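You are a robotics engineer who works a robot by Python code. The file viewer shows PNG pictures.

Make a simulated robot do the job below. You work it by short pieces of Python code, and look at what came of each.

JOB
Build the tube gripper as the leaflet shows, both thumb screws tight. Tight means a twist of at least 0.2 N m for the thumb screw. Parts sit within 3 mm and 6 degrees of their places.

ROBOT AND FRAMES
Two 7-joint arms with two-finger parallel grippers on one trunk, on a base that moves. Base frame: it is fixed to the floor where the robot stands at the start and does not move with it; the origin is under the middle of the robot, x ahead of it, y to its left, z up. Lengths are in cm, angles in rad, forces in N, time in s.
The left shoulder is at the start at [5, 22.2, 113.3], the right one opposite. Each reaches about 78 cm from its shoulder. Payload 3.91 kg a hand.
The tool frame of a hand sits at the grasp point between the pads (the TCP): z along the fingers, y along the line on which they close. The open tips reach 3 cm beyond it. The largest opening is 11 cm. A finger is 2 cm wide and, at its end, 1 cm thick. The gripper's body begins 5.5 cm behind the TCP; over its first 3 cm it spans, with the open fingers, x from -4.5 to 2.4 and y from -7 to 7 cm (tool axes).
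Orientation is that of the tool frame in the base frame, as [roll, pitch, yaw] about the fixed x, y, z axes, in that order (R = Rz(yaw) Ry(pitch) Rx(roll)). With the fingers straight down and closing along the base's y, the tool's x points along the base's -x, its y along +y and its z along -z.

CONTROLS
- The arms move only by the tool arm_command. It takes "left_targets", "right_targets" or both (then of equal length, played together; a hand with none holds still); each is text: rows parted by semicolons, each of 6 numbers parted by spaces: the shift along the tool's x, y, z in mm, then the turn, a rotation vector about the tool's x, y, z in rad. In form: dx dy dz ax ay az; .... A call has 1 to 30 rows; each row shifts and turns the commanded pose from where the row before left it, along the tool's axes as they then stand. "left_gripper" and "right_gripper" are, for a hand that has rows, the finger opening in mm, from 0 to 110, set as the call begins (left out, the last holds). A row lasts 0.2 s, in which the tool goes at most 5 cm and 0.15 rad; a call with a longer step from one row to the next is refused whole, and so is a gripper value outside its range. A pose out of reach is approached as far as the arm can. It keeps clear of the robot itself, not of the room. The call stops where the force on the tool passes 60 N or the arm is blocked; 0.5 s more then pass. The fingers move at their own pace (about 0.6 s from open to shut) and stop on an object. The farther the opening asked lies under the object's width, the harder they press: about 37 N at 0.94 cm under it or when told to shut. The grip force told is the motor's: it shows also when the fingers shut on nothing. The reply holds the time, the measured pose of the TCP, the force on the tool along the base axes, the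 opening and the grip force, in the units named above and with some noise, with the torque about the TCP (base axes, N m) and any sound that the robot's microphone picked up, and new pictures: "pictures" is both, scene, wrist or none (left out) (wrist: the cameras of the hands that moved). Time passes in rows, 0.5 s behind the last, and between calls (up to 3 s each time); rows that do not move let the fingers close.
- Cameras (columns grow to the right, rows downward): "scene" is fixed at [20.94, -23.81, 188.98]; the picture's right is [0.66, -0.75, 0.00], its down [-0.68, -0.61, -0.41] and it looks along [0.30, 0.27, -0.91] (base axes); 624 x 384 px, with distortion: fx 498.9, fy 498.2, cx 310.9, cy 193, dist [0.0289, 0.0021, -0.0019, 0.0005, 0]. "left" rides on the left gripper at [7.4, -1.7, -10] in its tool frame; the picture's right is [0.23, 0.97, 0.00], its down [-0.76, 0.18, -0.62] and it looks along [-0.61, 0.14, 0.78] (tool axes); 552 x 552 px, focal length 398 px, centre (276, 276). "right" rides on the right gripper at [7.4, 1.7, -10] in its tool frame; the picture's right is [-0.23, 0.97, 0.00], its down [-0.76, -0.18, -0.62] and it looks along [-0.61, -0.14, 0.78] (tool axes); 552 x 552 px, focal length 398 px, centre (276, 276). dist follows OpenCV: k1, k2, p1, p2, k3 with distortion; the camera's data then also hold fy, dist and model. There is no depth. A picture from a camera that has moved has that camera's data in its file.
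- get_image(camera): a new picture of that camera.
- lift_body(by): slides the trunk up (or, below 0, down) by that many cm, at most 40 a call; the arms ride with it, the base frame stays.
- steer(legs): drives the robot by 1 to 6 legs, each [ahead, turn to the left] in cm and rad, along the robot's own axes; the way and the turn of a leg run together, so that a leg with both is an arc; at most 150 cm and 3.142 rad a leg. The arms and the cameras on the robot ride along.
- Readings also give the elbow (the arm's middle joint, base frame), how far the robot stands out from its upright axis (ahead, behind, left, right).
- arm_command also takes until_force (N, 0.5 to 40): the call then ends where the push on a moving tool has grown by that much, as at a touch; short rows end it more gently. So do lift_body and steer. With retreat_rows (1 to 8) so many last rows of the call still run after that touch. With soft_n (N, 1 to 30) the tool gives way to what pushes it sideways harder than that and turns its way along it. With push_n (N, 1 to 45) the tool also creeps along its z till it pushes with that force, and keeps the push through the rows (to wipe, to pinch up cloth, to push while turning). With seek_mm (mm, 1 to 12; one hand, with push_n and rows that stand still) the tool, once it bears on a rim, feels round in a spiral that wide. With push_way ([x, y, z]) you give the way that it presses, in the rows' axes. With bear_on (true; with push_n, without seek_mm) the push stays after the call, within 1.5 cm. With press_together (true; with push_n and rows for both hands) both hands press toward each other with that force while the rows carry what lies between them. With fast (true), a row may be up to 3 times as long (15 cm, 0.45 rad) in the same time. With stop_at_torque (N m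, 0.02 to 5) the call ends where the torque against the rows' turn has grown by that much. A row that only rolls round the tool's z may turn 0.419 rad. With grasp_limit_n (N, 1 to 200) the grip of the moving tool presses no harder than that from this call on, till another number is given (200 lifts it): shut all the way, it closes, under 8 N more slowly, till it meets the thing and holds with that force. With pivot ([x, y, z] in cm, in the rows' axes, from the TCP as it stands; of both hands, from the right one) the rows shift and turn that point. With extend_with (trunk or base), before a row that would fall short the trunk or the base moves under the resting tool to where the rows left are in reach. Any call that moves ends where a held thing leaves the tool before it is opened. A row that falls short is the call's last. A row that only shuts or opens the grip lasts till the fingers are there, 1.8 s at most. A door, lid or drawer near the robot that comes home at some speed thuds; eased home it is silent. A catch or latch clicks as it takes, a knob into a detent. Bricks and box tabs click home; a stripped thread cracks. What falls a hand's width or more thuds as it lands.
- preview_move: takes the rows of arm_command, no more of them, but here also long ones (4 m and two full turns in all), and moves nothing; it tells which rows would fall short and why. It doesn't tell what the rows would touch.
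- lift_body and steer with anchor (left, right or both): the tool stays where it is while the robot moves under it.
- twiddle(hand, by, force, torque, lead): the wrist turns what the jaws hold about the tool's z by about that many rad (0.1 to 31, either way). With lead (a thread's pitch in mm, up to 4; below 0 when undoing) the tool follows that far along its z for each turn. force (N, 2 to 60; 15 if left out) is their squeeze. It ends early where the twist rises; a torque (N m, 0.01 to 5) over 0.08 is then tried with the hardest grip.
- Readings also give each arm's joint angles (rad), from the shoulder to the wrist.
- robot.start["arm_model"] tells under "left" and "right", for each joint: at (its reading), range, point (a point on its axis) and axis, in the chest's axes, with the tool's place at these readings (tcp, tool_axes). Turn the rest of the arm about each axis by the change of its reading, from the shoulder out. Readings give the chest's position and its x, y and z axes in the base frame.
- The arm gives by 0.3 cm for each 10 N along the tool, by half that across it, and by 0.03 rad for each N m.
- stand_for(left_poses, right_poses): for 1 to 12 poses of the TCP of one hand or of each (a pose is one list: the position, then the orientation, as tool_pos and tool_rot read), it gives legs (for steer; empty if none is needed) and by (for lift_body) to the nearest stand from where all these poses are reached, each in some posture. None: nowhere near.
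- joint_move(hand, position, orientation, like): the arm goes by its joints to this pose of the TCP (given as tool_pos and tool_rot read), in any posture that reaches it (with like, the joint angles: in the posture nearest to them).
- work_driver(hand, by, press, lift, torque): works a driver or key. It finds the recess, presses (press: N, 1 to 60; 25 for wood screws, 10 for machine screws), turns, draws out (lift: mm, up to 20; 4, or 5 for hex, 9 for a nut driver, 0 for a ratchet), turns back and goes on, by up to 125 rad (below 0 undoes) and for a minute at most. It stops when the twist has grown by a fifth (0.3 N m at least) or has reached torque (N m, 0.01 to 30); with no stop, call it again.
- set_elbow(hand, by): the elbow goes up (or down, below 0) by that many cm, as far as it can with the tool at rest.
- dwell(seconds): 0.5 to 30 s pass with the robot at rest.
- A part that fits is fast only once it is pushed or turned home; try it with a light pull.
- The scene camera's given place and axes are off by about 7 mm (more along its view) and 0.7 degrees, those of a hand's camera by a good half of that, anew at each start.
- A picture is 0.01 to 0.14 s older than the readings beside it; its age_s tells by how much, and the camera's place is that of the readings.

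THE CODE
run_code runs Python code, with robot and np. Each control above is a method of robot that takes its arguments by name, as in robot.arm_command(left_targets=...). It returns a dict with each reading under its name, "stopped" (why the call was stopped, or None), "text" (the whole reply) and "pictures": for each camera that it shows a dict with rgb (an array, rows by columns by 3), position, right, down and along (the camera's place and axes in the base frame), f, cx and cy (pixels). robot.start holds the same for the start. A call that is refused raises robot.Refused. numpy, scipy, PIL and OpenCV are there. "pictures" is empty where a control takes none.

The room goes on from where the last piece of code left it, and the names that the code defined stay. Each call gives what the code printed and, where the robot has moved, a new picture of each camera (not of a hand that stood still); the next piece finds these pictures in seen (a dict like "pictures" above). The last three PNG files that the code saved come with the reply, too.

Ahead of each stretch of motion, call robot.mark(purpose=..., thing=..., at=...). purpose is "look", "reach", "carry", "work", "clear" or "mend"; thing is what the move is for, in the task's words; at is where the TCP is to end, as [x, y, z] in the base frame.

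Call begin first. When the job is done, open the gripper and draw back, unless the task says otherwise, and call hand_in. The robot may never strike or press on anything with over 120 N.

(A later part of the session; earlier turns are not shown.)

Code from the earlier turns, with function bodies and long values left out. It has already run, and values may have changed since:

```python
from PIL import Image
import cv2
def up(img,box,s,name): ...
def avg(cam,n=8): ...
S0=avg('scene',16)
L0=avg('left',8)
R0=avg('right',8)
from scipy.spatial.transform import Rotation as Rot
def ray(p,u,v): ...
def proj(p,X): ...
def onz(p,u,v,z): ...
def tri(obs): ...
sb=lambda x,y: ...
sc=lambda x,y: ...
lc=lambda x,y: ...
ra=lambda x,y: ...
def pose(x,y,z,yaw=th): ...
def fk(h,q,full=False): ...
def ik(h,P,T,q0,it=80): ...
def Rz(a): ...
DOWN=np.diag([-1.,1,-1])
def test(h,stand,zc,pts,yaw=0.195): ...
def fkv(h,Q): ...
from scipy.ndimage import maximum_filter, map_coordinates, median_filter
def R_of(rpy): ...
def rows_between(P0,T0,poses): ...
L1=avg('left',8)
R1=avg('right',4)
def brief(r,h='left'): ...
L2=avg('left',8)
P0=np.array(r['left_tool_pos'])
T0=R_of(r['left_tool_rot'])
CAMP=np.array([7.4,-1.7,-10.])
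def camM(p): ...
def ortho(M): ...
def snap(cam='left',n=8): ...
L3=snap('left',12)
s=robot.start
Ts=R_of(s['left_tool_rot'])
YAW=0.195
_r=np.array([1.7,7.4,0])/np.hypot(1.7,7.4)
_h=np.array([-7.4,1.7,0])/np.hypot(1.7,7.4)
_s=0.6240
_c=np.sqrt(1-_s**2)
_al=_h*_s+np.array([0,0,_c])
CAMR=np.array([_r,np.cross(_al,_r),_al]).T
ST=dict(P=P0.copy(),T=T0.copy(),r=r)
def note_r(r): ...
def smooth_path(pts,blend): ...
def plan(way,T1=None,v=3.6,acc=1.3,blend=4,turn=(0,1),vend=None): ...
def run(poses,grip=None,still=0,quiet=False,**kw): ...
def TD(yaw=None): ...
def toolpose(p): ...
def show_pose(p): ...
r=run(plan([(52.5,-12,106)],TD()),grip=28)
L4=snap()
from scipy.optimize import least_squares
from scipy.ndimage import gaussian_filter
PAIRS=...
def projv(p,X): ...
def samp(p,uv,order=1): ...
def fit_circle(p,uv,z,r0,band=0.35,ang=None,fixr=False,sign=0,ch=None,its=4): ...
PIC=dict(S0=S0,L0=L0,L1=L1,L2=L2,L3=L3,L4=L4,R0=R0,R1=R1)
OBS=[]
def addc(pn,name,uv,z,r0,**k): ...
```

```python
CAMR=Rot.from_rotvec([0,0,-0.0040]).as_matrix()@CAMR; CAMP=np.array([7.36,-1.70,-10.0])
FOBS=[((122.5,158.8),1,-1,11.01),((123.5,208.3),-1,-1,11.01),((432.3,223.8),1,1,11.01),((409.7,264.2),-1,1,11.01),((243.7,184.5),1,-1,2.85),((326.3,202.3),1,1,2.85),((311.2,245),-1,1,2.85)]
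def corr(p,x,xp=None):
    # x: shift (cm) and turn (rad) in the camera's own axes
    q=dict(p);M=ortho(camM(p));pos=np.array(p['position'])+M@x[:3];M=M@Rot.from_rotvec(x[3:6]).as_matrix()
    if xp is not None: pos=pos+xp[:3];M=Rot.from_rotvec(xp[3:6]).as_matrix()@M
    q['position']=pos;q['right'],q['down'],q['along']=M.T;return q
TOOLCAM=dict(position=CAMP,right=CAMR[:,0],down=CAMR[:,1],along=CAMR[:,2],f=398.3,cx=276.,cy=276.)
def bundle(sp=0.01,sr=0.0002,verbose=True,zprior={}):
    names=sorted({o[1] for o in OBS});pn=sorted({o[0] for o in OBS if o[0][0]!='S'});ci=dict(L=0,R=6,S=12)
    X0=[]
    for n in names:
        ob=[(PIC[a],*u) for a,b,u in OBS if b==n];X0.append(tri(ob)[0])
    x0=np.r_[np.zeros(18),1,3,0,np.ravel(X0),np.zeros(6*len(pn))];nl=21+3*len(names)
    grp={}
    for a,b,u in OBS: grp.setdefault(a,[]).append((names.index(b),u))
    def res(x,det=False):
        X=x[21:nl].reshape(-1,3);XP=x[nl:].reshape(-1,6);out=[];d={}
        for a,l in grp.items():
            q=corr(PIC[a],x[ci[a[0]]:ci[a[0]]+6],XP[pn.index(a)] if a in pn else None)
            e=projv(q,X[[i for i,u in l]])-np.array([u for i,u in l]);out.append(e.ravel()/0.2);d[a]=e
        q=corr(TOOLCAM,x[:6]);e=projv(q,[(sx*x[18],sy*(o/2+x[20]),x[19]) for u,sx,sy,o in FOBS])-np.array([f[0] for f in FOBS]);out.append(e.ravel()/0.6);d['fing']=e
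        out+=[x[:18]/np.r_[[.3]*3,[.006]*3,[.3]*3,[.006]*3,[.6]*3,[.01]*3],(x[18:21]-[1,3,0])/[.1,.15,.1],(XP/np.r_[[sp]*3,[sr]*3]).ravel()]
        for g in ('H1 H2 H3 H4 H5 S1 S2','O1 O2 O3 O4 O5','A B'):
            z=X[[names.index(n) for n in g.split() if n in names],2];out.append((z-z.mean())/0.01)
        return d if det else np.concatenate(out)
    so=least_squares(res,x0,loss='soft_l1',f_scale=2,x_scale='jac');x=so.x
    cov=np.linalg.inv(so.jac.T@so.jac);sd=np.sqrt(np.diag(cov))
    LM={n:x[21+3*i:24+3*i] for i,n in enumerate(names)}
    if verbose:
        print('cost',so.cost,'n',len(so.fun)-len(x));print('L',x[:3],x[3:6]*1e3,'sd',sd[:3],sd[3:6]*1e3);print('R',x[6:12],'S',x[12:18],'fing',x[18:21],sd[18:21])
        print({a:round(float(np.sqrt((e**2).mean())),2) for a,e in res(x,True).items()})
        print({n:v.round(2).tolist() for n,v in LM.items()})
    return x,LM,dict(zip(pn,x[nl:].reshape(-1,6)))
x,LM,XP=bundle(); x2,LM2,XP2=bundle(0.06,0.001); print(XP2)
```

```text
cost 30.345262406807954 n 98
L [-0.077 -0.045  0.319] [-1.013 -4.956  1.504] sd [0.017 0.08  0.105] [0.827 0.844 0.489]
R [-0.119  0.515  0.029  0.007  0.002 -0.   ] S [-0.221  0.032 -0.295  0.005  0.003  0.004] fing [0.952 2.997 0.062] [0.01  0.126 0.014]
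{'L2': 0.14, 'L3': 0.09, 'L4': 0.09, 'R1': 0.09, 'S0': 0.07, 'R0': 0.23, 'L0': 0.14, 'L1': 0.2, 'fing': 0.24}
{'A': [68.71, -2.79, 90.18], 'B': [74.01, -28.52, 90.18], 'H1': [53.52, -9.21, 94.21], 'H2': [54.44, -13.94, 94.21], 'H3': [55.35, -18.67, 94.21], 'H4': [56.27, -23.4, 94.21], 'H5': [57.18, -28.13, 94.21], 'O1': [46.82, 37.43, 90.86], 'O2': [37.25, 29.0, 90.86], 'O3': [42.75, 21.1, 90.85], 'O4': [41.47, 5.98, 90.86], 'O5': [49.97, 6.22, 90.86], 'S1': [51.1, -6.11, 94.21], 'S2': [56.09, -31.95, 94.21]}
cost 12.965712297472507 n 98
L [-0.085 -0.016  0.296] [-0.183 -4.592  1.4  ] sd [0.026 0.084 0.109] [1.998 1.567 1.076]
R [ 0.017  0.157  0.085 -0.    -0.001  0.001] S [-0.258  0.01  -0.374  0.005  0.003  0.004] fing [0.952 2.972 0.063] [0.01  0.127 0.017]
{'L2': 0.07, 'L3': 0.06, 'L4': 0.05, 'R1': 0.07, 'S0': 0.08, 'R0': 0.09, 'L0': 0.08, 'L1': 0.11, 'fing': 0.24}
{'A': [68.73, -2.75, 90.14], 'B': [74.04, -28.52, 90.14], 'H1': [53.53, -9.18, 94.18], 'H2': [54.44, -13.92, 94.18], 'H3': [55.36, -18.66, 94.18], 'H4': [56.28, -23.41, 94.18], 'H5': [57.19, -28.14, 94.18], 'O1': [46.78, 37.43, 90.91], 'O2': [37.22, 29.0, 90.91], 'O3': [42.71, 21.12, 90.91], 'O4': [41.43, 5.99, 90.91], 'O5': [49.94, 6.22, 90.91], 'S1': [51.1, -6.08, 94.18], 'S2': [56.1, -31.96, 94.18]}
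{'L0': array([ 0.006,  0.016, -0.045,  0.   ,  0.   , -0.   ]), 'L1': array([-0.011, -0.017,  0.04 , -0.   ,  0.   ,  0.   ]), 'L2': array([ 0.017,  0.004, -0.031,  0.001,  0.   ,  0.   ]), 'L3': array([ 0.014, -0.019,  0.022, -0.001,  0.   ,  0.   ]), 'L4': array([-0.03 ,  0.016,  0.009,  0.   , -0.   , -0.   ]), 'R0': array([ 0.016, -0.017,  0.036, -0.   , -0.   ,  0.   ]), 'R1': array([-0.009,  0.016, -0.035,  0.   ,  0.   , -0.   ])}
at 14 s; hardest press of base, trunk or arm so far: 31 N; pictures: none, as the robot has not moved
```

```python
CAL=(x+x2)/2; LM={k:(LM[k]+LM2[k])/2 for k in LM}
def C(p,cam='L'): return corr(p,CAL[dict(L=0,R=6,S=12)[cam]:][:6])
def circ(c,r,n=48):
    a=np.linspace(0,2*np.pi,n+1);return np.array(c,float)+np.c_[r*np.cos(a),r*np.sin(a),0*a]
def view(p,box,s,name,lines=(),gain=1.0,ret=False):
    x0,y0,x1,y1=[int(v) for v in box];H,W=p['rgb'].shape[:2];x0=max(x0,0);y0=max(y0,0);x1=min(x1,W);y1=min(y1,H)
    im=cv2.resize(np.clip(p['f32'][y0:y1,x0:x1]*gain,0,255),None,fx=s,fy=s,interpolation=cv2.INTER_CUBIC).clip(0,255).astype(np.uint8).copy()
    for L in lines:
        col=(0,255,0)
        if isinstance(L,tuple): L,col=L
        uv=(projv(p,L)-[x0,y0])*s-.5;cv2.polylines(im,[np.round(uv*16).astype(np.int32)],False,col,1,cv2.LINE_AA,4)
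    if ret: return im
    Image.fromarray(im).save(name)
l4=C(L4);l1=C(L1);l0=C(L0);r1=C(R1,'R');r0=C(R0,'R');s0=C(S0,'S');l2=C(L2);l3=C(L3)
b4=lambda x,y:(l4,400+x/5,130+y/5)
sb=lambda x,y:(s0,120+x/5,100+y/5)
print('tip',*tri([b4(716,950),sb(945,355),(r1,429.5,329.5)]))
print('shoulder',*tri([b4(586,764),sb(945,393),(r1,419,304)]))
print('cup',*tri([b4(446,577),sb(945,440),(r1,408.5,281),(r0,230+980/5,150+838/5)]))
print('mat corner',*tri([b4(118,668),sb(1048,413),(r1,389,302)]))
print('nipple',*tri([b4(311,183),(s0,295+145/5,140+408/5),(r0,230+593/5,150+862/5)]))
view(r1,(370,240,490,345),8,'a.png');view(l1,(0,120,230,200),6,'b.png')
```

```text
tip [54.96   6.803 98.153] [0.03, 0.04, 0.03]
shoulder [54.937  6.875 94.354] [0.17, 0.07, 0.2]
cup [54.91   6.826 89.978] [0.08, 0.08, 0.16, 0.18]
mat corner [59.372  4.516 88.388] [0.05, 0.15, 0.13]
nipple [49.999 -1.645 93.657] [0.07, 0.08, 0.02]
at 14 s; hardest press of base, trunk or arm so far: 31 N; pictures: a.png, b.png
```

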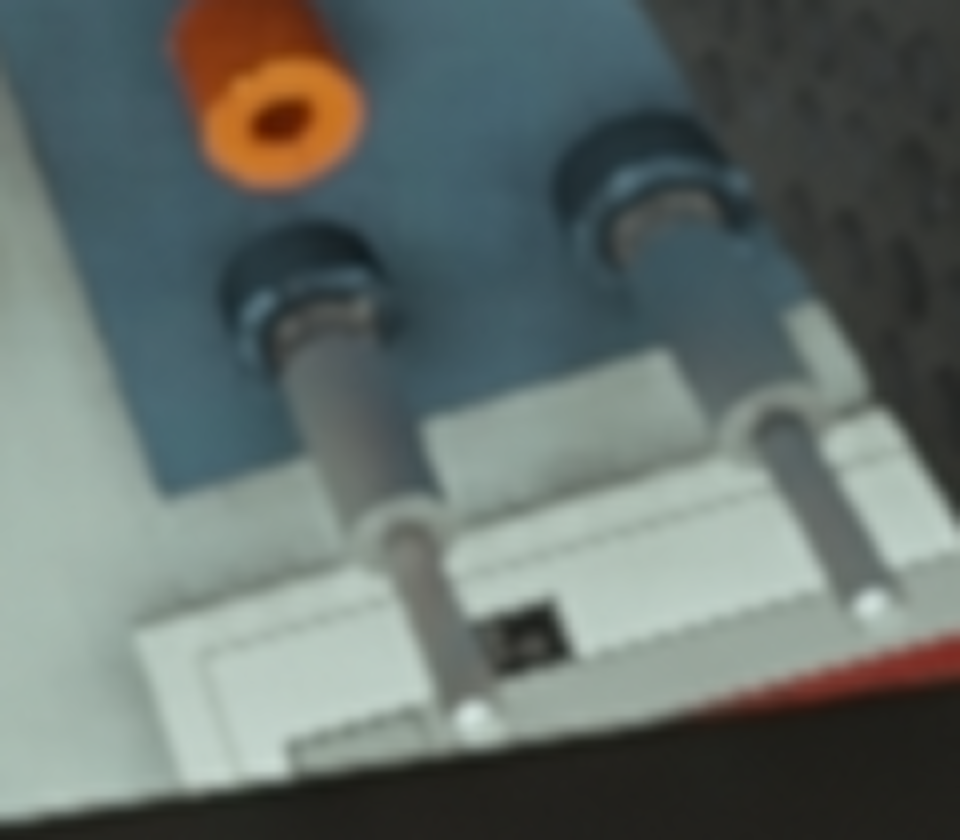

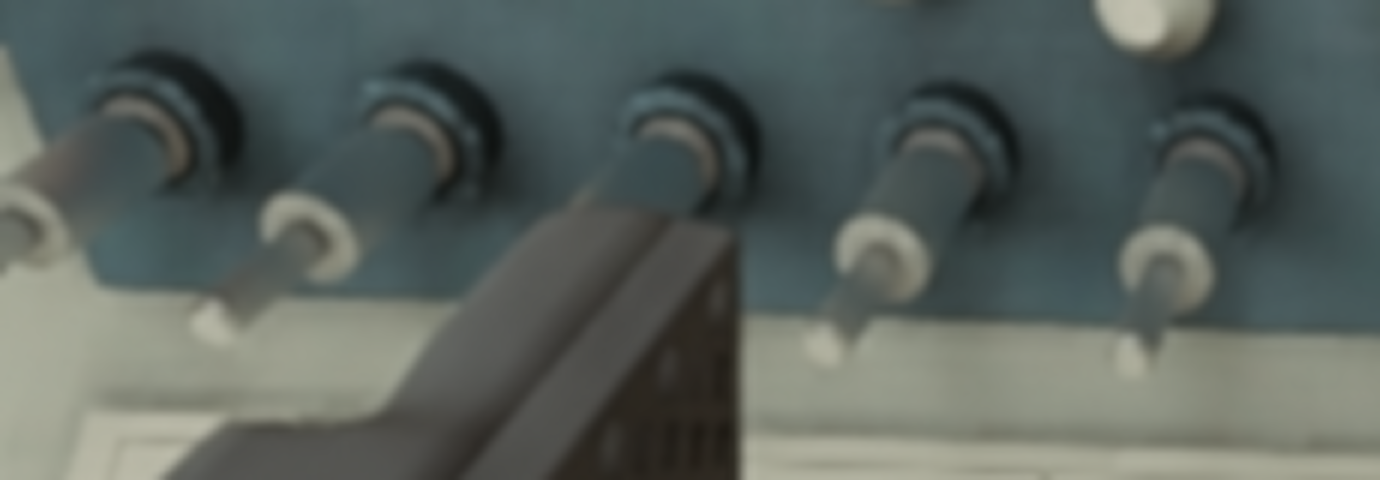

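```python
def sync(p,w=0.6):
    # take the settled pose (camera's place and tool reading) as the pose that rows start from
    P,T=toolpose(p);PAIRS.append((ST['Pm'],ST['Tm'],p))
    Pn=w*P+(1-w)*ST['Pm'];Tn=ortho(w*T+(1-w)*ST['Tm'])
    print('pose',Pn,'off cmd',Pn-ST['P'],'rot off',Rot.from_matrix(Tn@ST['T'].T).as_rotvec()*1e3,'cam-reading',P-ST['Pm'])
    ST['P'],ST['T']=Pn,Tn
YAW=0.191
PAIRS.pop(2);sync(L4)
robot.mark(purpose='reach',thing='first pin',at=[54.94,6.83,102.3])
r=run(plan([(54.94,6.83,102.3)],TD()))
L5=snap();sync(L5);l5=C(L5)
def pinlines(x,y,z0=88.4):
    return [circ((x,y,z0+1.5),.75),circ((x,y,z0+2),.75),circ((x,y,z0+6),.75),circ((x,y,z0+6),.35),circ((x,y,z0+9.8),.35)]
view(l5,(180,60,480,300),4,'a.png',pinlines(54.94,6.83))
```

```text
pose [ 52.541 -12.043 105.961] off cmd [ 0.041 -0.043 -0.039] rot off [-5.037 -0.44   0.734] cam-reading [-0.031 -0.088 -0.014]
time_s:15.7 | tool_pos:[54.88, 6.96, 102.4] | tool_rot:[3.139, 0.002, -2.948] | contact_force:[0.4, 0.6, 0.6] | wrist_torque:[-0.05, -0.01, 0.0] | grip_width:2.85 | gripper_force:0.1 | joint angles:[0.56, 2.077, -0.902, 1.646, 1.984, -1.285, 0.529] | chest position:[-1.75, -24.86, 117.13]
   >> left joints allow a turn about the tool's z of: [3.491, -2.967]
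pose [ 54.911   6.887 102.455] off cmd [-0.029  0.057  0.155] rot off [ 3.354 -1.498  2.347] cam-reading [ 0.052 -0.122  0.092]
at 16 s; hardest press of base, trunk or arm so far: 31 N; pictures: scene, left, a.png
```

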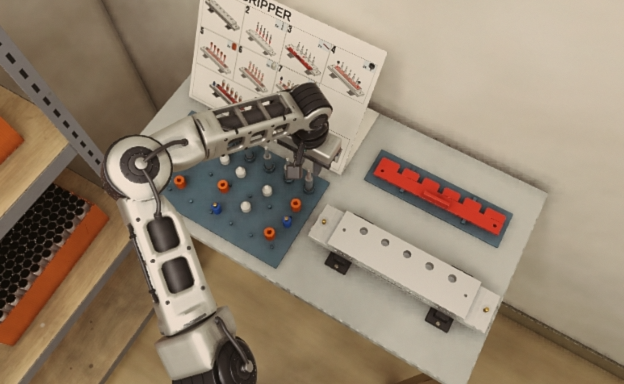

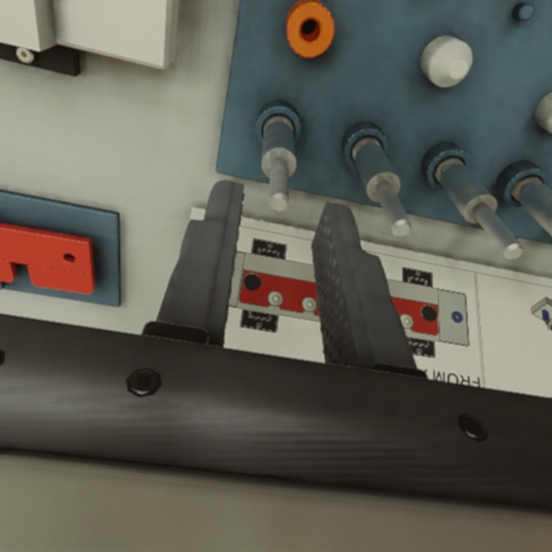

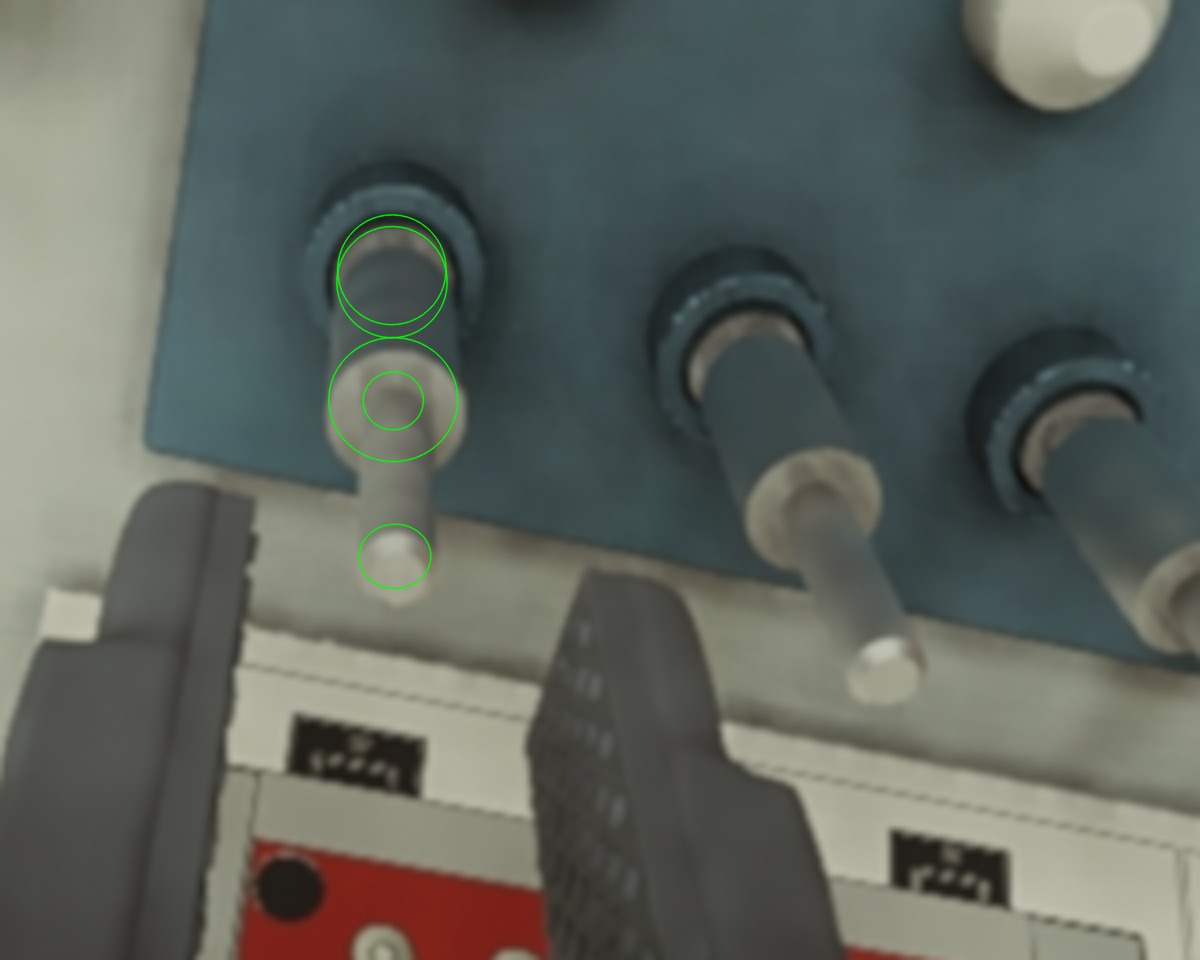

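```python
PIC['L5']=L5
def CP(pn): return C(PIC[pn],pn[0])
def addc2(pn,name,X,r0,**k):
    p=CP(pn);uv=projv(p,X)[0];u,c,r,e=fit_circle(p,uv,X[2],r0,**k);OBS.append((pn,name,u));print(pn,name,c,'shift',(u-uv).round(1),'r %.3f e %.3f'%(r,e));return c
ex=np.array([np.cos(YAW),np.sin(YAW),0]);ey=np.array([-np.sin(YAW),np.cos(YAW),0])
PIN={5-i:np.array([55.03,6.85,94.45])+ey*5.2*i for i in range(5)}
top=np.linspace(0.9,2*np.pi-0.9,60)
for i in (5,4,3): addc2('L5','P%d'%i,PIN[i],0.79,band=0.25,sign=-1,ang=top+YAW+(0 if i==5 else 0.5))
addc2('L4','P5',PIN[5],0.79,band=0.2,ang=top+1.1)
for i in (1,2,4): addc2('L1','P%d'%i,PIN[i],0.79,band=0.3,sign=-1)
for i in (1,2,3,4,5): addc2('S0','P%d'%i,PIN[i],0.79,band=0.35,sign=-1)
addc2('L0','P1',PIN[1],0.79,band=0.3,sign=-1)
addc2('L5','O5',LM['O5'],0.45,band=0.2,sign=1)
addc2('L5','A',LM['A'],0.32,band=0.2,sign=1)
x,LM,XP=bundle(0.04,0.001);print(XP)
```

```text
L5 P5 [55.102  6.935 94.45 ] shift [1.  2.1] r 0.814 e 0.003
L5 P4 [54.114 12.052 94.45 ] shift [0.9 2. ] r 0.813 e 0.003
L5 P3 [53.129 17.18  94.45 ] shift [0.8 2. ] r 0.819 e 0.004
L4 P5 [55.     6.966 94.45 ] shift [1.6 0.2] r 0.772 e 0.015
L1 P1 [51.088 27.305 94.45 ] shift [0.3 0.1] r 0.836 e 0.007
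L1 P2 [52.068 22.208 94.45 ] shift [0.4 0.1] r 0.837 e 0.006
L1 P4 [54.026 12.002 94.45 ] shift [ 0.4 -0.1] r 0.833 e 0.012
S0 P1 [51.114 27.308 94.45 ] shift [-0.  -0.2] r 0.797 e 0.015
S0 P2 [52.1   22.236 94.45 ] shift [-0.1 -0.3] r 0.821 e 0.019
S0 P3 [53.096 17.147 94.45 ] shift [-0.2 -0.4] r 0.812 e 0.022
S0 P4 [54.064 11.997 94.45 ] shift [-0.1 -0.2] r 0.819 e 0.016
S0 P5 [55.056  6.906 94.45 ] shift [-0.1 -0.2] r 0.829 e 0.016
L0 P1 [51.134 27.241 94.45 ] shift [-0.4  0.4] r 0.832 e 0.006
L5 O5 [49.996  6.217 90.884] shift [-0.5  1. ] r 0.474 e 0.014
L5 A [68.735 -2.657 90.157] shift [1.7 0.7] r 0.368 e 0.007
cost 21.416009490246466 n 113
L [-0.078 -0.012  0.279] [-0.593 -4.983  1.58 ] sd [0.021 0.082 0.109] [1.517 1.201 0.927]
R [ 0.097  0.123  0.147 -0.001 -0.002  0.002] S [-0.429  0.039 -0.421  0.005  0.004  0.004] fing [0.952 2.957 0.064] [0.01  0.127 0.017]
{'L2': 0.09, 'L3': 0.06, 'L4': 0.12, 'R1': 0.08, 'S0': 0.08, 'R0': 0.07, 'L0': 0.08, 'L1': 0.1, 'L5': 0.09, 'fing': 0.24}
{'A': [68.82, -2.72, 90.05], 'B': [74.13, -28.56, 90.05], 'H1': [53.55, -9.18, 94.16], 'H2': [54.46, -13.92, 94.17], 'H3': [55.38, -18.67, 94.17], 'H4': [56.3, -23.42, 94.16], 'H5': [57.21, -28.15, 94.16], 'O1': [46.8, 37.42, 90.94], 'O2': [37.24, 28.99, 90.94], 'O3': [42.73, 21.11, 90.94], 'O4': [41.45, 5.98, 90.94], 'O5': [49.95, 6.2, 90.94], 'P1': [51.08, 27.27, 94.57], 'P2': [52.05, 22.19, 94.59], 'P3': [53.09, 17.16, 94.46], 'P4': [54.03, 11.98, 94.57], 'P5': [55.0, 6.89, 94.59], 'S1': [51.13, -6.07, 94.17], 'S2': [56.13, -31.97, 94.17]}
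{'L0': array([ 0.012,  0.009, -0.026,  0.   , -0.   , -0.   ]), 'L1': array([-0.003, -0.013,  0.042, -0.   , -0.   ,  0.   ]), 'L2': array([ 0.018,  0.004, -0.014,  0.001, -0.   ,  0.   ]), 'L3': array([ 0.012, -0.01 ,  0.018, -0.001, -0.   , -0.   ]), 'L4': array([-0.   ,  0.014,  0.001,  0.001,  0.   , -0.001]), 'L5': array([-0.046, -0.005, -0.018, -0.   , -0.   , -0.   ]), 'R0': array([ 0.016, -0.012,  0.022, -0.   , -0.001, -0.   ]), 'R1': array([-0.012,  0.013, -0.023,  0.   ,  0.001, -0.   ])}
at 16 s; hardest press of base, trunk or arm so far: 31 N; pictures: none, as the robot has not moved
```

```python
CAL=x.copy()
def grip_to(w,n=1,**kw): return run([],grip=w,still=n,**kw)
tg=np.array([LM['P5'][0],LM['P5'][1],94.6])
robot.mark(purpose='reach',thing='first pin',at=tg.tolist())
r=run(plan([tg+[0,0,5],tg],TD(),v=2.5))
r=grip_to(0)
L6=snap();l6=C(L6);show_pose(L6)
def pinlines(x,y,zs=94.57,r=.79):
    return [circ((x,y,zs-4.6),r),circ((x,y,zs-4),r),circ((x,y,zs),r),circ((x,y,zs),.385),circ((x,y,zs+3.8),.385)]
view(l6,(180,100,480,380),4,'a.png',pinlines(*tg[:2])+pinlines(*LM['P4'][:2]))
```

```text
time_s:17.2 | tool_pos:[54.96, 7.06, 94.51] | tool_rot:[3.139, 0.0, -2.948] | contact_force:[-0.1, 0.3, -0.2] | wrist_torque:[0.0, 0.01, 0.01] | grip_width:2.85 | gripper_force:0.1 | joint angles:[0.532, 1.969, -1.051, 1.644, 1.911, -1.091, 0.555] | chest position:[-1.74, -24.86, 117.13]
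   >> left joints allow a turn about the tool's z of: [3.491, -2.967]
time_s:17.7 | tool_pos:[54.98, 7.1, 94.54] | tool_rot:[-3.139, -0.004, -2.948] | contact_force:[0.1, -0.6, 0.6] | wrist_torque:[0.07, -0.03, 0.01] | grip_width:1.5 | gripper_force:37.5 | joint angles:[0.534, 1.965, -1.051, 1.635, 1.92, -1.1, 0.546] | chest position:[-1.75, -24.86, 117.13]
   >> left joints allow a turn about the tool's z of: [3.491, -2.967]
cam-derived [54.974  7.    94.511] rot err [-0.001  0.005  0.002] cmd [54.996  6.895 94.6  ] meas [54.98  7.1  94.54]
at 18 s; hardest press of base, trunk or arm so far: 31 N; pictures: scene, left, a.png
```

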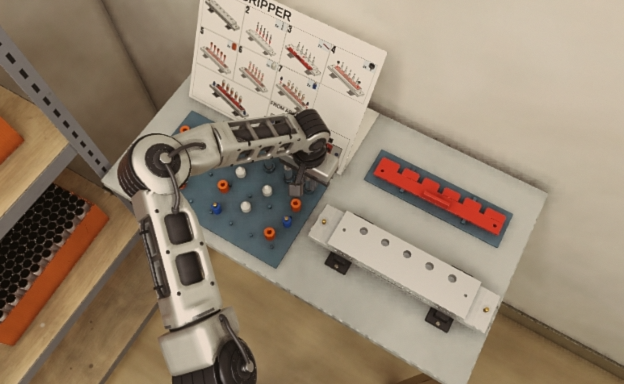

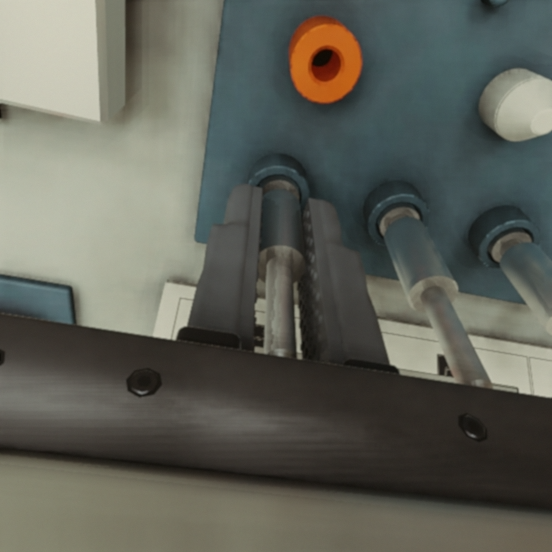

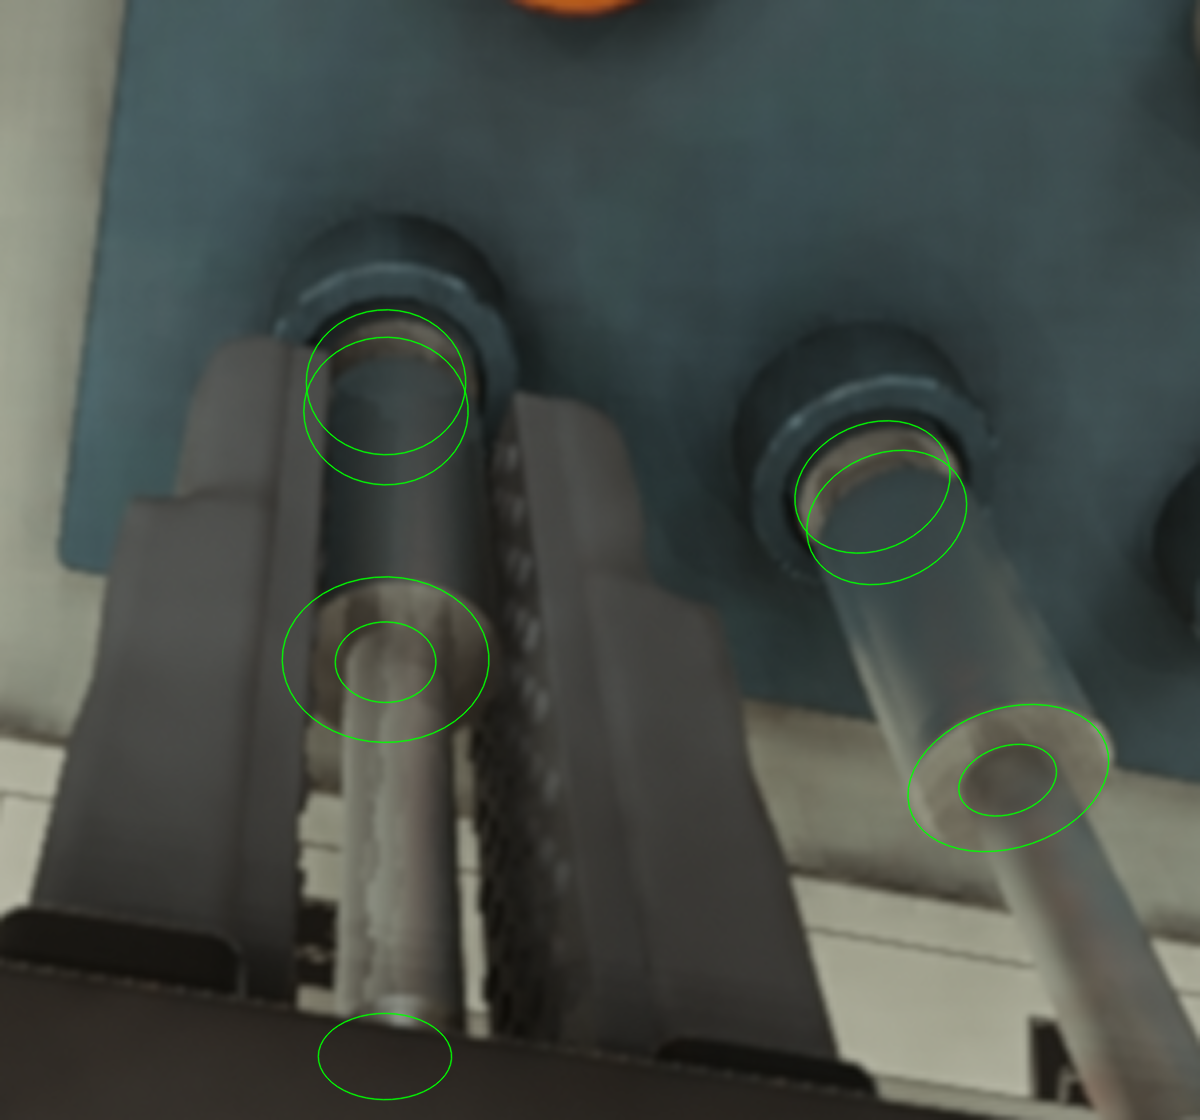

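```python
def sync(p,w=0.85,quiet=False):
    P,T=toolpose(p);PAIRS.append((ST['Pm'],ST['Tm'],p))
    Pn=P;Tn=ortho(w*T+(1-w)*ST['Tm'])
    if not quiet: print('pose',Pn,'off cmd',Pn-ST['P'],'rot off',Rot.from_matrix(Tn@ST['T'].T).as_rotvec()*1e3,'cam-reading',P-ST['Pm'])
    ST['P'],ST['T']=Pn,Tn
def brief(r,h='left'):
    print('t',r['time_s'],'pos',r[h+'_tool_pos'],'rot',r[h+'_tool_rot'],'F',r[h+'_contact_force'],'M',r[h+'_wrist_torque'],'w',r[h+'_grip_width'],'g',r[h+'_gripper_force'])
    known=('time_s','left_tool','left_contact_force:','left_wrist_torque:','left_grip','left_joint','left_elbow','right_','trunk travel','robot x','stands out','chest ','left joints allow','hardest press of base','stops so far')
    ex=[l for l in r['text'].split('\n') if not l.startswith(known)]
    if ex: print('   >>',' / '.join(ex))
sync(L6);GZ=ST['P'][2]
tg=np.array([LM['H5'][0],LM['H5'][1],GZ+(94.17-88.4)+0.7])
robot.mark(purpose='carry',thing='first pin',at=(tg-[0,0,2.2]).tolist())
p=ST['P']
r=run(plan([[p[0],p[1],103],[tg[0],tg[1],103],tg],TD(),blend=[4.5,1.5]))
L7=snap();sync(L7);l7=C(L7)
view(l7,(180,100,420,380),4,'a.png',[circ(LM['H5'],.83),circ(LM['H4'],.83)])
view(l7,(230,130,330,230),10,'b.png')
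```

```text
pose [54.974  7.    94.511] off cmd [-0.022  0.106 -0.089] rot off [-1.391  4.983  2.193] cam-reading [-0.006 -0.1   -0.029]
t 21.2 pos [57.02, -28.21, 100.95] rot [-3.14, 0.002, -2.952] F [-0.2, 0.2, -1.4] M [0.0, 0.01, 0.0] w 1.5 g 36.6
pose [ 56.897 -28.411 101.008] off cmd [-0.317 -0.258  0.028] rot off [-0.669 -1.58  -2.814] cam-reading [-0.123 -0.201  0.058]
at 21 s; hardest press of base, trunk or arm so far: 31 N; pictures: scene, left, a.png, b.png
```

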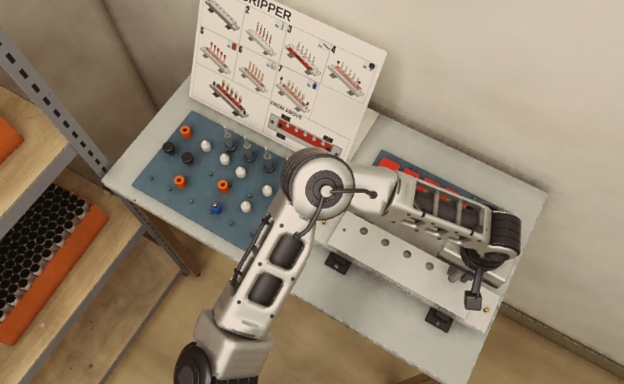

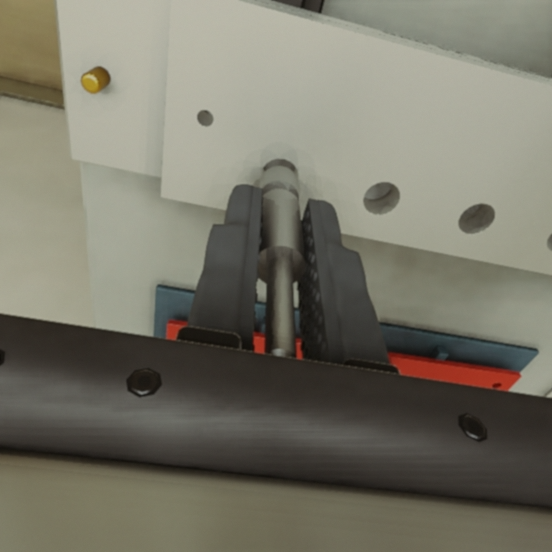

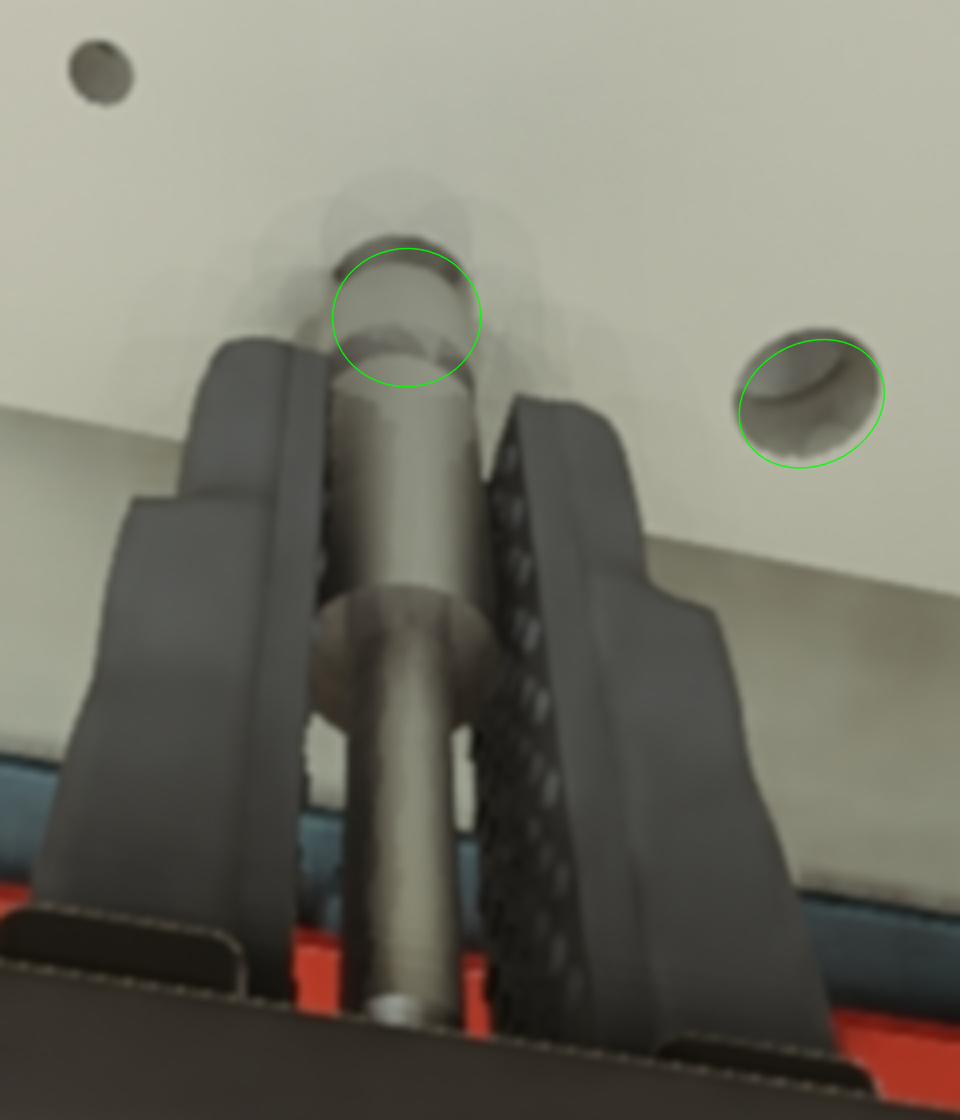

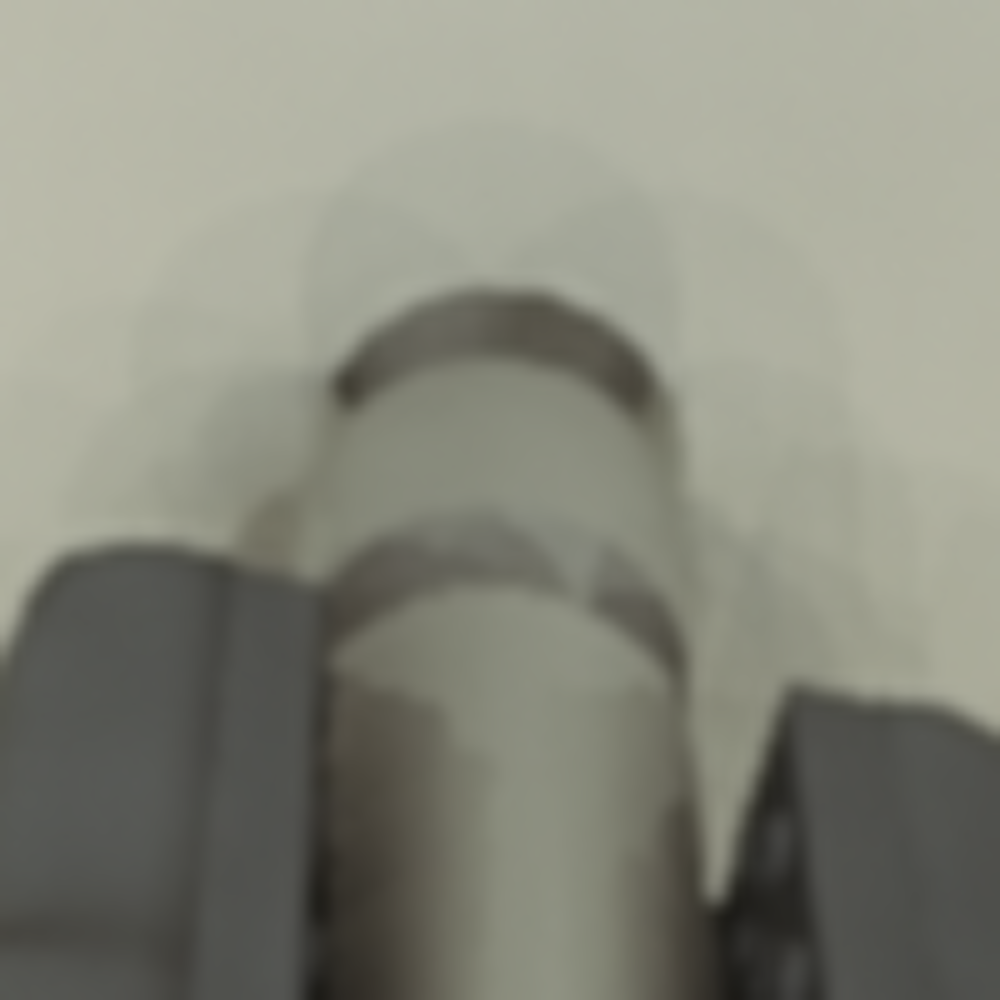

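```python
def withpose(p,P,T):
    q=dict(p);q['position']=P+T@CAMP;q['right'],q['down'],q['along']=(T@CAMR).T;return q
def fused(p,Pm,Tm):
    P,T=toolpose(p);return withpose(p,(P+Pm)/2,ortho(T+Tm))
PIC['L0']=fused(L0,*PAIRS[0][:2]);PIC['L3']=fused(L3,*PAIRS[1][:2]);PIC['L1']=fused(L1,*PAIRS[2][:2]);PIC['L2']=fused(L2,*PAIRS[3][:2])
for P,T,p in PAIRS[4:]:
    for n,q in (('L4',L4),('L5',L5),('L6',L6),('L7',L7)):
        if q is p: PIC[n]=fused(p,P,T)
for n,r0,b in (('H4',.83,.3),('H3',.83,.3),('S2',.32,.25)): addc2('L7',n,LM[n],r0,band=b,sign=1)
addc2('L7','A',LM['A'],.33,band=.3,sign=1)
addc2('L6','O5',LM['O5'],.46,band=.2,sign=1)
addc2('L6','P4',LM['P4'],.8,band=.15,sign=-1,ang=np.linspace(1.8,4.8,40))
x,LM,XP=bundle(0.05,0.001);CAL=x.copy();print({k:np.r_[v[:3],v[3:]*1e3].round(2).tolist() for k,v in XP.items()})
def TP(p):
    q=corr(TOOLCAM,CAL[:6]);q['f32']=p['f32'];q['rgb']=p['rgb'];return q
t7=TP(L7)
def arcfit(t,X,r0,a0=-1.0,a1=1.0,band=.2,**k):
    u,c,r,e=fit_circle(t,projv(t,X)[0],X[2],r0,band=band,ang=np.linspace(a0,a1,40)-0.22,fixr=True,**k);print('arc',c,'e %.3f'%e);return c
cs=arcfit(t7,[0,0,-0.06],.8,-.8,1.0,sign=1)
c2=arcfit(t7,[0,0,3.95],.8,-.8,.9,sign=-1,band=.15)
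c3=arcfit(t7,[0,0,4.55],.8,-.8,.9,sign=1,band=.15)
c4=arcfit(t7,[0,0,6.1],.8,-.8,.9,sign=-1,band=.15)
view(t7,(220,130,340,370),5,'a.png',[circ(c,.8) for c in (cs,c2,c3,c4)]+[circ(cs,.385),circ(cs-[0,0,3.6],.385)])
```

```text
L7 H4 [ 56.257 -23.462  94.165] shift [-0.3 -1.1] r 0.826 e 0.004
L7 H3 [ 55.34  -18.719  94.165] shift [-0.3 -1.1] r 0.822 e 0.005
L7 S2 [ 56.075 -31.992  94.166] shift [-0.1 -1.4] r 0.319 e 0.004
L7 A [68.739 -2.8   90.048] shift [-0.  -0.8] r 0.346 e 0.014
L6 O5 [49.982  6.339 90.944] shift [3.7 3.1] r 0.442 e 0.003
L6 P4 [54.024 12.07  94.571] shift [2.3 0.7] r 0.804 e 0.006
cost 22.65783910138826 n 125
L [-0.085 -0.021  0.263] [-1.248 -4.565  1.657] sd [0.018 0.081 0.108] [1.322 1.034 0.903]
R [ 0.141  0.057  0.122 -0.002 -0.002  0.002] S [-0.606  0.03  -0.489  0.005  0.006  0.004] fing [0.954 2.959 0.069] [0.01  0.127 0.017]
{'L2': 0.09, 'L3': 0.07, 'L4': 0.11, 'R1': 0.08, 'S0': 0.08, 'R0': 0.05, 'L0': 0.06, 'L1': 0.07, 'L5': 0.11, 'L7': 0.04, 'L6': 0.03, 'fing': 0.24}
{'A': [68.85, -2.67, 90.0], 'B': [74.17, -28.56, 90.0], 'H1': [53.56, -9.14, 94.11], 'H2': [54.47, -13.89, 94.11], 'H3': [55.39, -18.64, 94.11], 'H4': [56.31, -23.41, 94.1], 'H5': [57.22, -28.15, 94.11], 'O1': [46.79, 37.48, 90.89], 'O2': [37.23, 29.05, 90.89], 'O3': [42.73, 21.17, 90.89], 'O4': [41.44, 6.04, 90.89], 'O5': [49.95, 6.26, 90.89], 'P1': [51.07, 27.34, 94.52], 'P2': [52.04, 22.25, 94.55], 'P3': [53.08, 17.22, 94.43], 'P4': [54.03, 12.05, 94.52], 'P5': [55.0, 6.95, 94.55], 'S1': [51.13, -6.02, 94.11], 'S2': [56.13, -31.97, 94.11]}
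{'L0': [-0.0, 0.0, -0.01, 0.03, 0.07, -0.21], 'L1': [0.01, 0.02, 0.02, 0.34, -0.18, 0.66], 'L2': [0.04, 0.01, -0.01, 0.92, -0.11, 0.68], 'L3': [0.01, 0.0, 0.03, -0.41, -0.0, 0.46], 'L4': [-0.02, 0.01, -0.03, 0.41, 0.66, -0.79], 'L5': [-0.03, -0.0, -0.02, -0.46, -0.7, -0.36], 'L6': [-0.03, -0.08, 0.02, -0.29, 0.09, 0.02], 'L7': [0.03, 0.02, -0.0, -0.06, -0.21, -0.41], 'R0': [0.02, -0.01, 0.03, -0.33, -0.51, 0.0], 'R1': [-0.02, 0.02, -0.03, 0.32, 0.46, -0.09]}
arc [-0.049 -0.019 -0.06 ] e 0.012
arc [-0.189  0.029  3.95 ] e 0.004
arc [-0.151  0.02   4.55 ] e 0.006
arc [-0.204  0.038  6.1  ] e 0.003
at 21 s; hardest press of base, trunk or arm so far: 31 N; pictures: a.png
```

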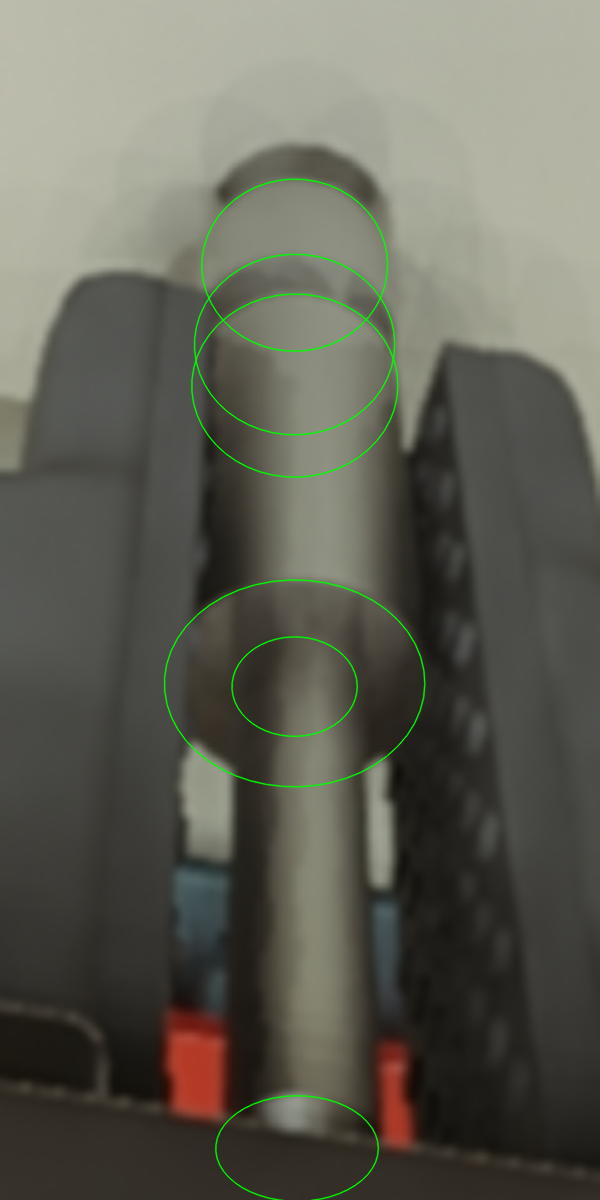

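```python
def posed(pn):
    # picture with its refined pose, and the tool's pose that goes with it
    p=PIC[pn];P,T=toolpose(p);xp=XP[pn];T2=Rot.from_rotvec(xp[3:]).as_matrix()@T
    P2=np.array(p['position'])+xp[:3]-T2@CAMP
    return C(withpose(p,P2,T2)),P2,T2
l7,ST['P'],ST['T']=posed('L7');print(ST['P'],Rot.from_matrix(ST['T']@TD().T).as_rotvec()*1e3)
def down_rows(tg,z0,z1,step=0.3,T=None):
    T=TD() if T is None else T;n=int(np.ceil((z0-z1)/step))
    return [(np.array([tg[0],tg[1],z]),T) for z in np.linspace(z0,z1,n+1)]
tg=LM['H5']-TD()@np.array([-0.05,0.0,0])
r=run(down_rows(tg,100.85,98.15),until_force=6)
```

```text
[ 56.99  -28.289 100.978] [-0.938 -2.071 -2.646]
t 24.0 pos [57.21, -28.13, 98.56] rot [-3.14, 0.002, -2.952] F [-0.2, -0.2, 0.5] M [-0.01, 0.0, -0.01] w 1.5 g 37.3
   >> stopped in row 10 (left hand): the force on the tool changed by as much as was asked; the commanded pose now lies on the row's line, as far along as the tool got
at 24 s; hardest press of base, trunk or arm so far: 31 N; pictures: scene, left
```

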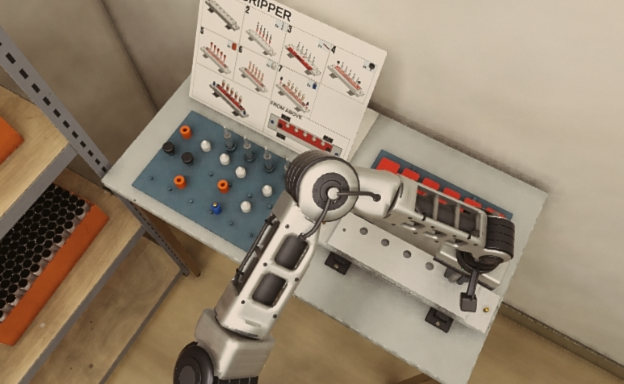

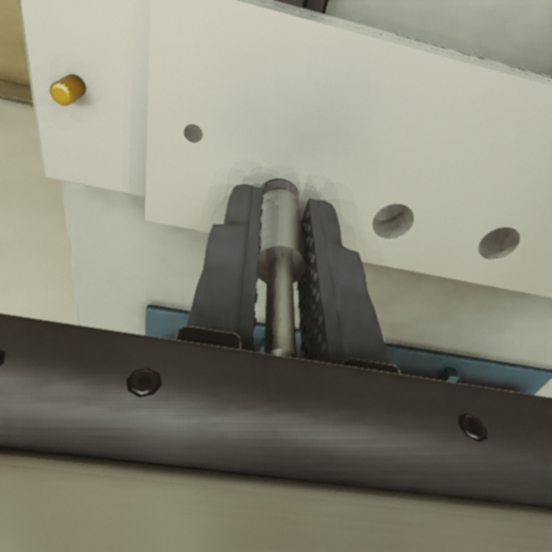

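```python
CNT=[8]
def look(feats=(),n=8,verbose=True,sp=0.05):
    # new averaged picture; its pose is refined from known round marks
    p=snap('left',n);PAIRS.append((ST['Pm'],ST['Tm'],p));pn='L%d'%CNT[0];CNT[0]+=1
    f=fused(p,ST['Pm'],ST['Tm']);PIC[pn]=f;q=C(f);ob=[]
    for name in feats:
        r0,band,sign,ang=FEAT[name[0]];X=LM[name];uv=projv(q,X)[0]
        if not(12<uv[0]<540 and 12<uv[1]<540): continue
        u,c,rr,e=fit_circle(q,uv,X[2],r0,band=band,sign=sign,ang=ang)
        ok=e<0.02 and abs(rr-r0)<0.06
        if verbose: print(' ',name,(c-X)[:2],'r %.3f e %.3f'%(rr,e),'' if ok else 'BAD')
        if ok: ob.append((name,u));OBS.append((pn,name,u))
    def res(xp):
        qq=corr(f,CAL[:6],xp);return np.r_[xp/np.r_[[sp]*3,[.001]*3],np.ravel([(projv(qq,LM[n_])[0]-u)/0.3 for n_,u in ob])]
    XP[pn]=least_squares(res,np.zeros(6),loss='soft_l1',f_scale=2).x if ob else np.zeros(6)
    q,P,T=posed(pn);q['name']=pn
    print(pn,'pose',P,'off cmd',P-ST['P'],'tilt',Rot.from_matrix(T@TD().T).as_rotvec()*1e3)
    ST['P'],ST['T']=P,T
    return q
FEAT=dict(H=(.825,.25,1,None),S=(.32,.2,1,None),A=(.345,.25,1,None),B=(.345,.25,1,None),O=(.45,.2,1,None),P=(.81,.2,-1,np.linspace(1.6,5.2,40)))
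l8=look(['H4','H3','S2'])
h=LM['H5']
view(l8,(235,150,335,300),8,'a.png',[circ(h,.83)])
view(l8,(235,160,335,230),12,'b.png')
```

```text
H4 [-0.044  0.009] r 0.832 e 0.003 
  H3 [-0.049  0.008] r 0.829 e 0.004 
  S2 [-0.045  0.008] r 0.325 e 0.002 
L8 pose [ 57.175 -28.148  98.545] off cmd [-0.035 -0.018 -0.015] tilt [-0.944 -1.367 -2.359]
at 24 s; hardest press of base, trunk or arm so far: 31 N; pictures: a.png, b.png
```

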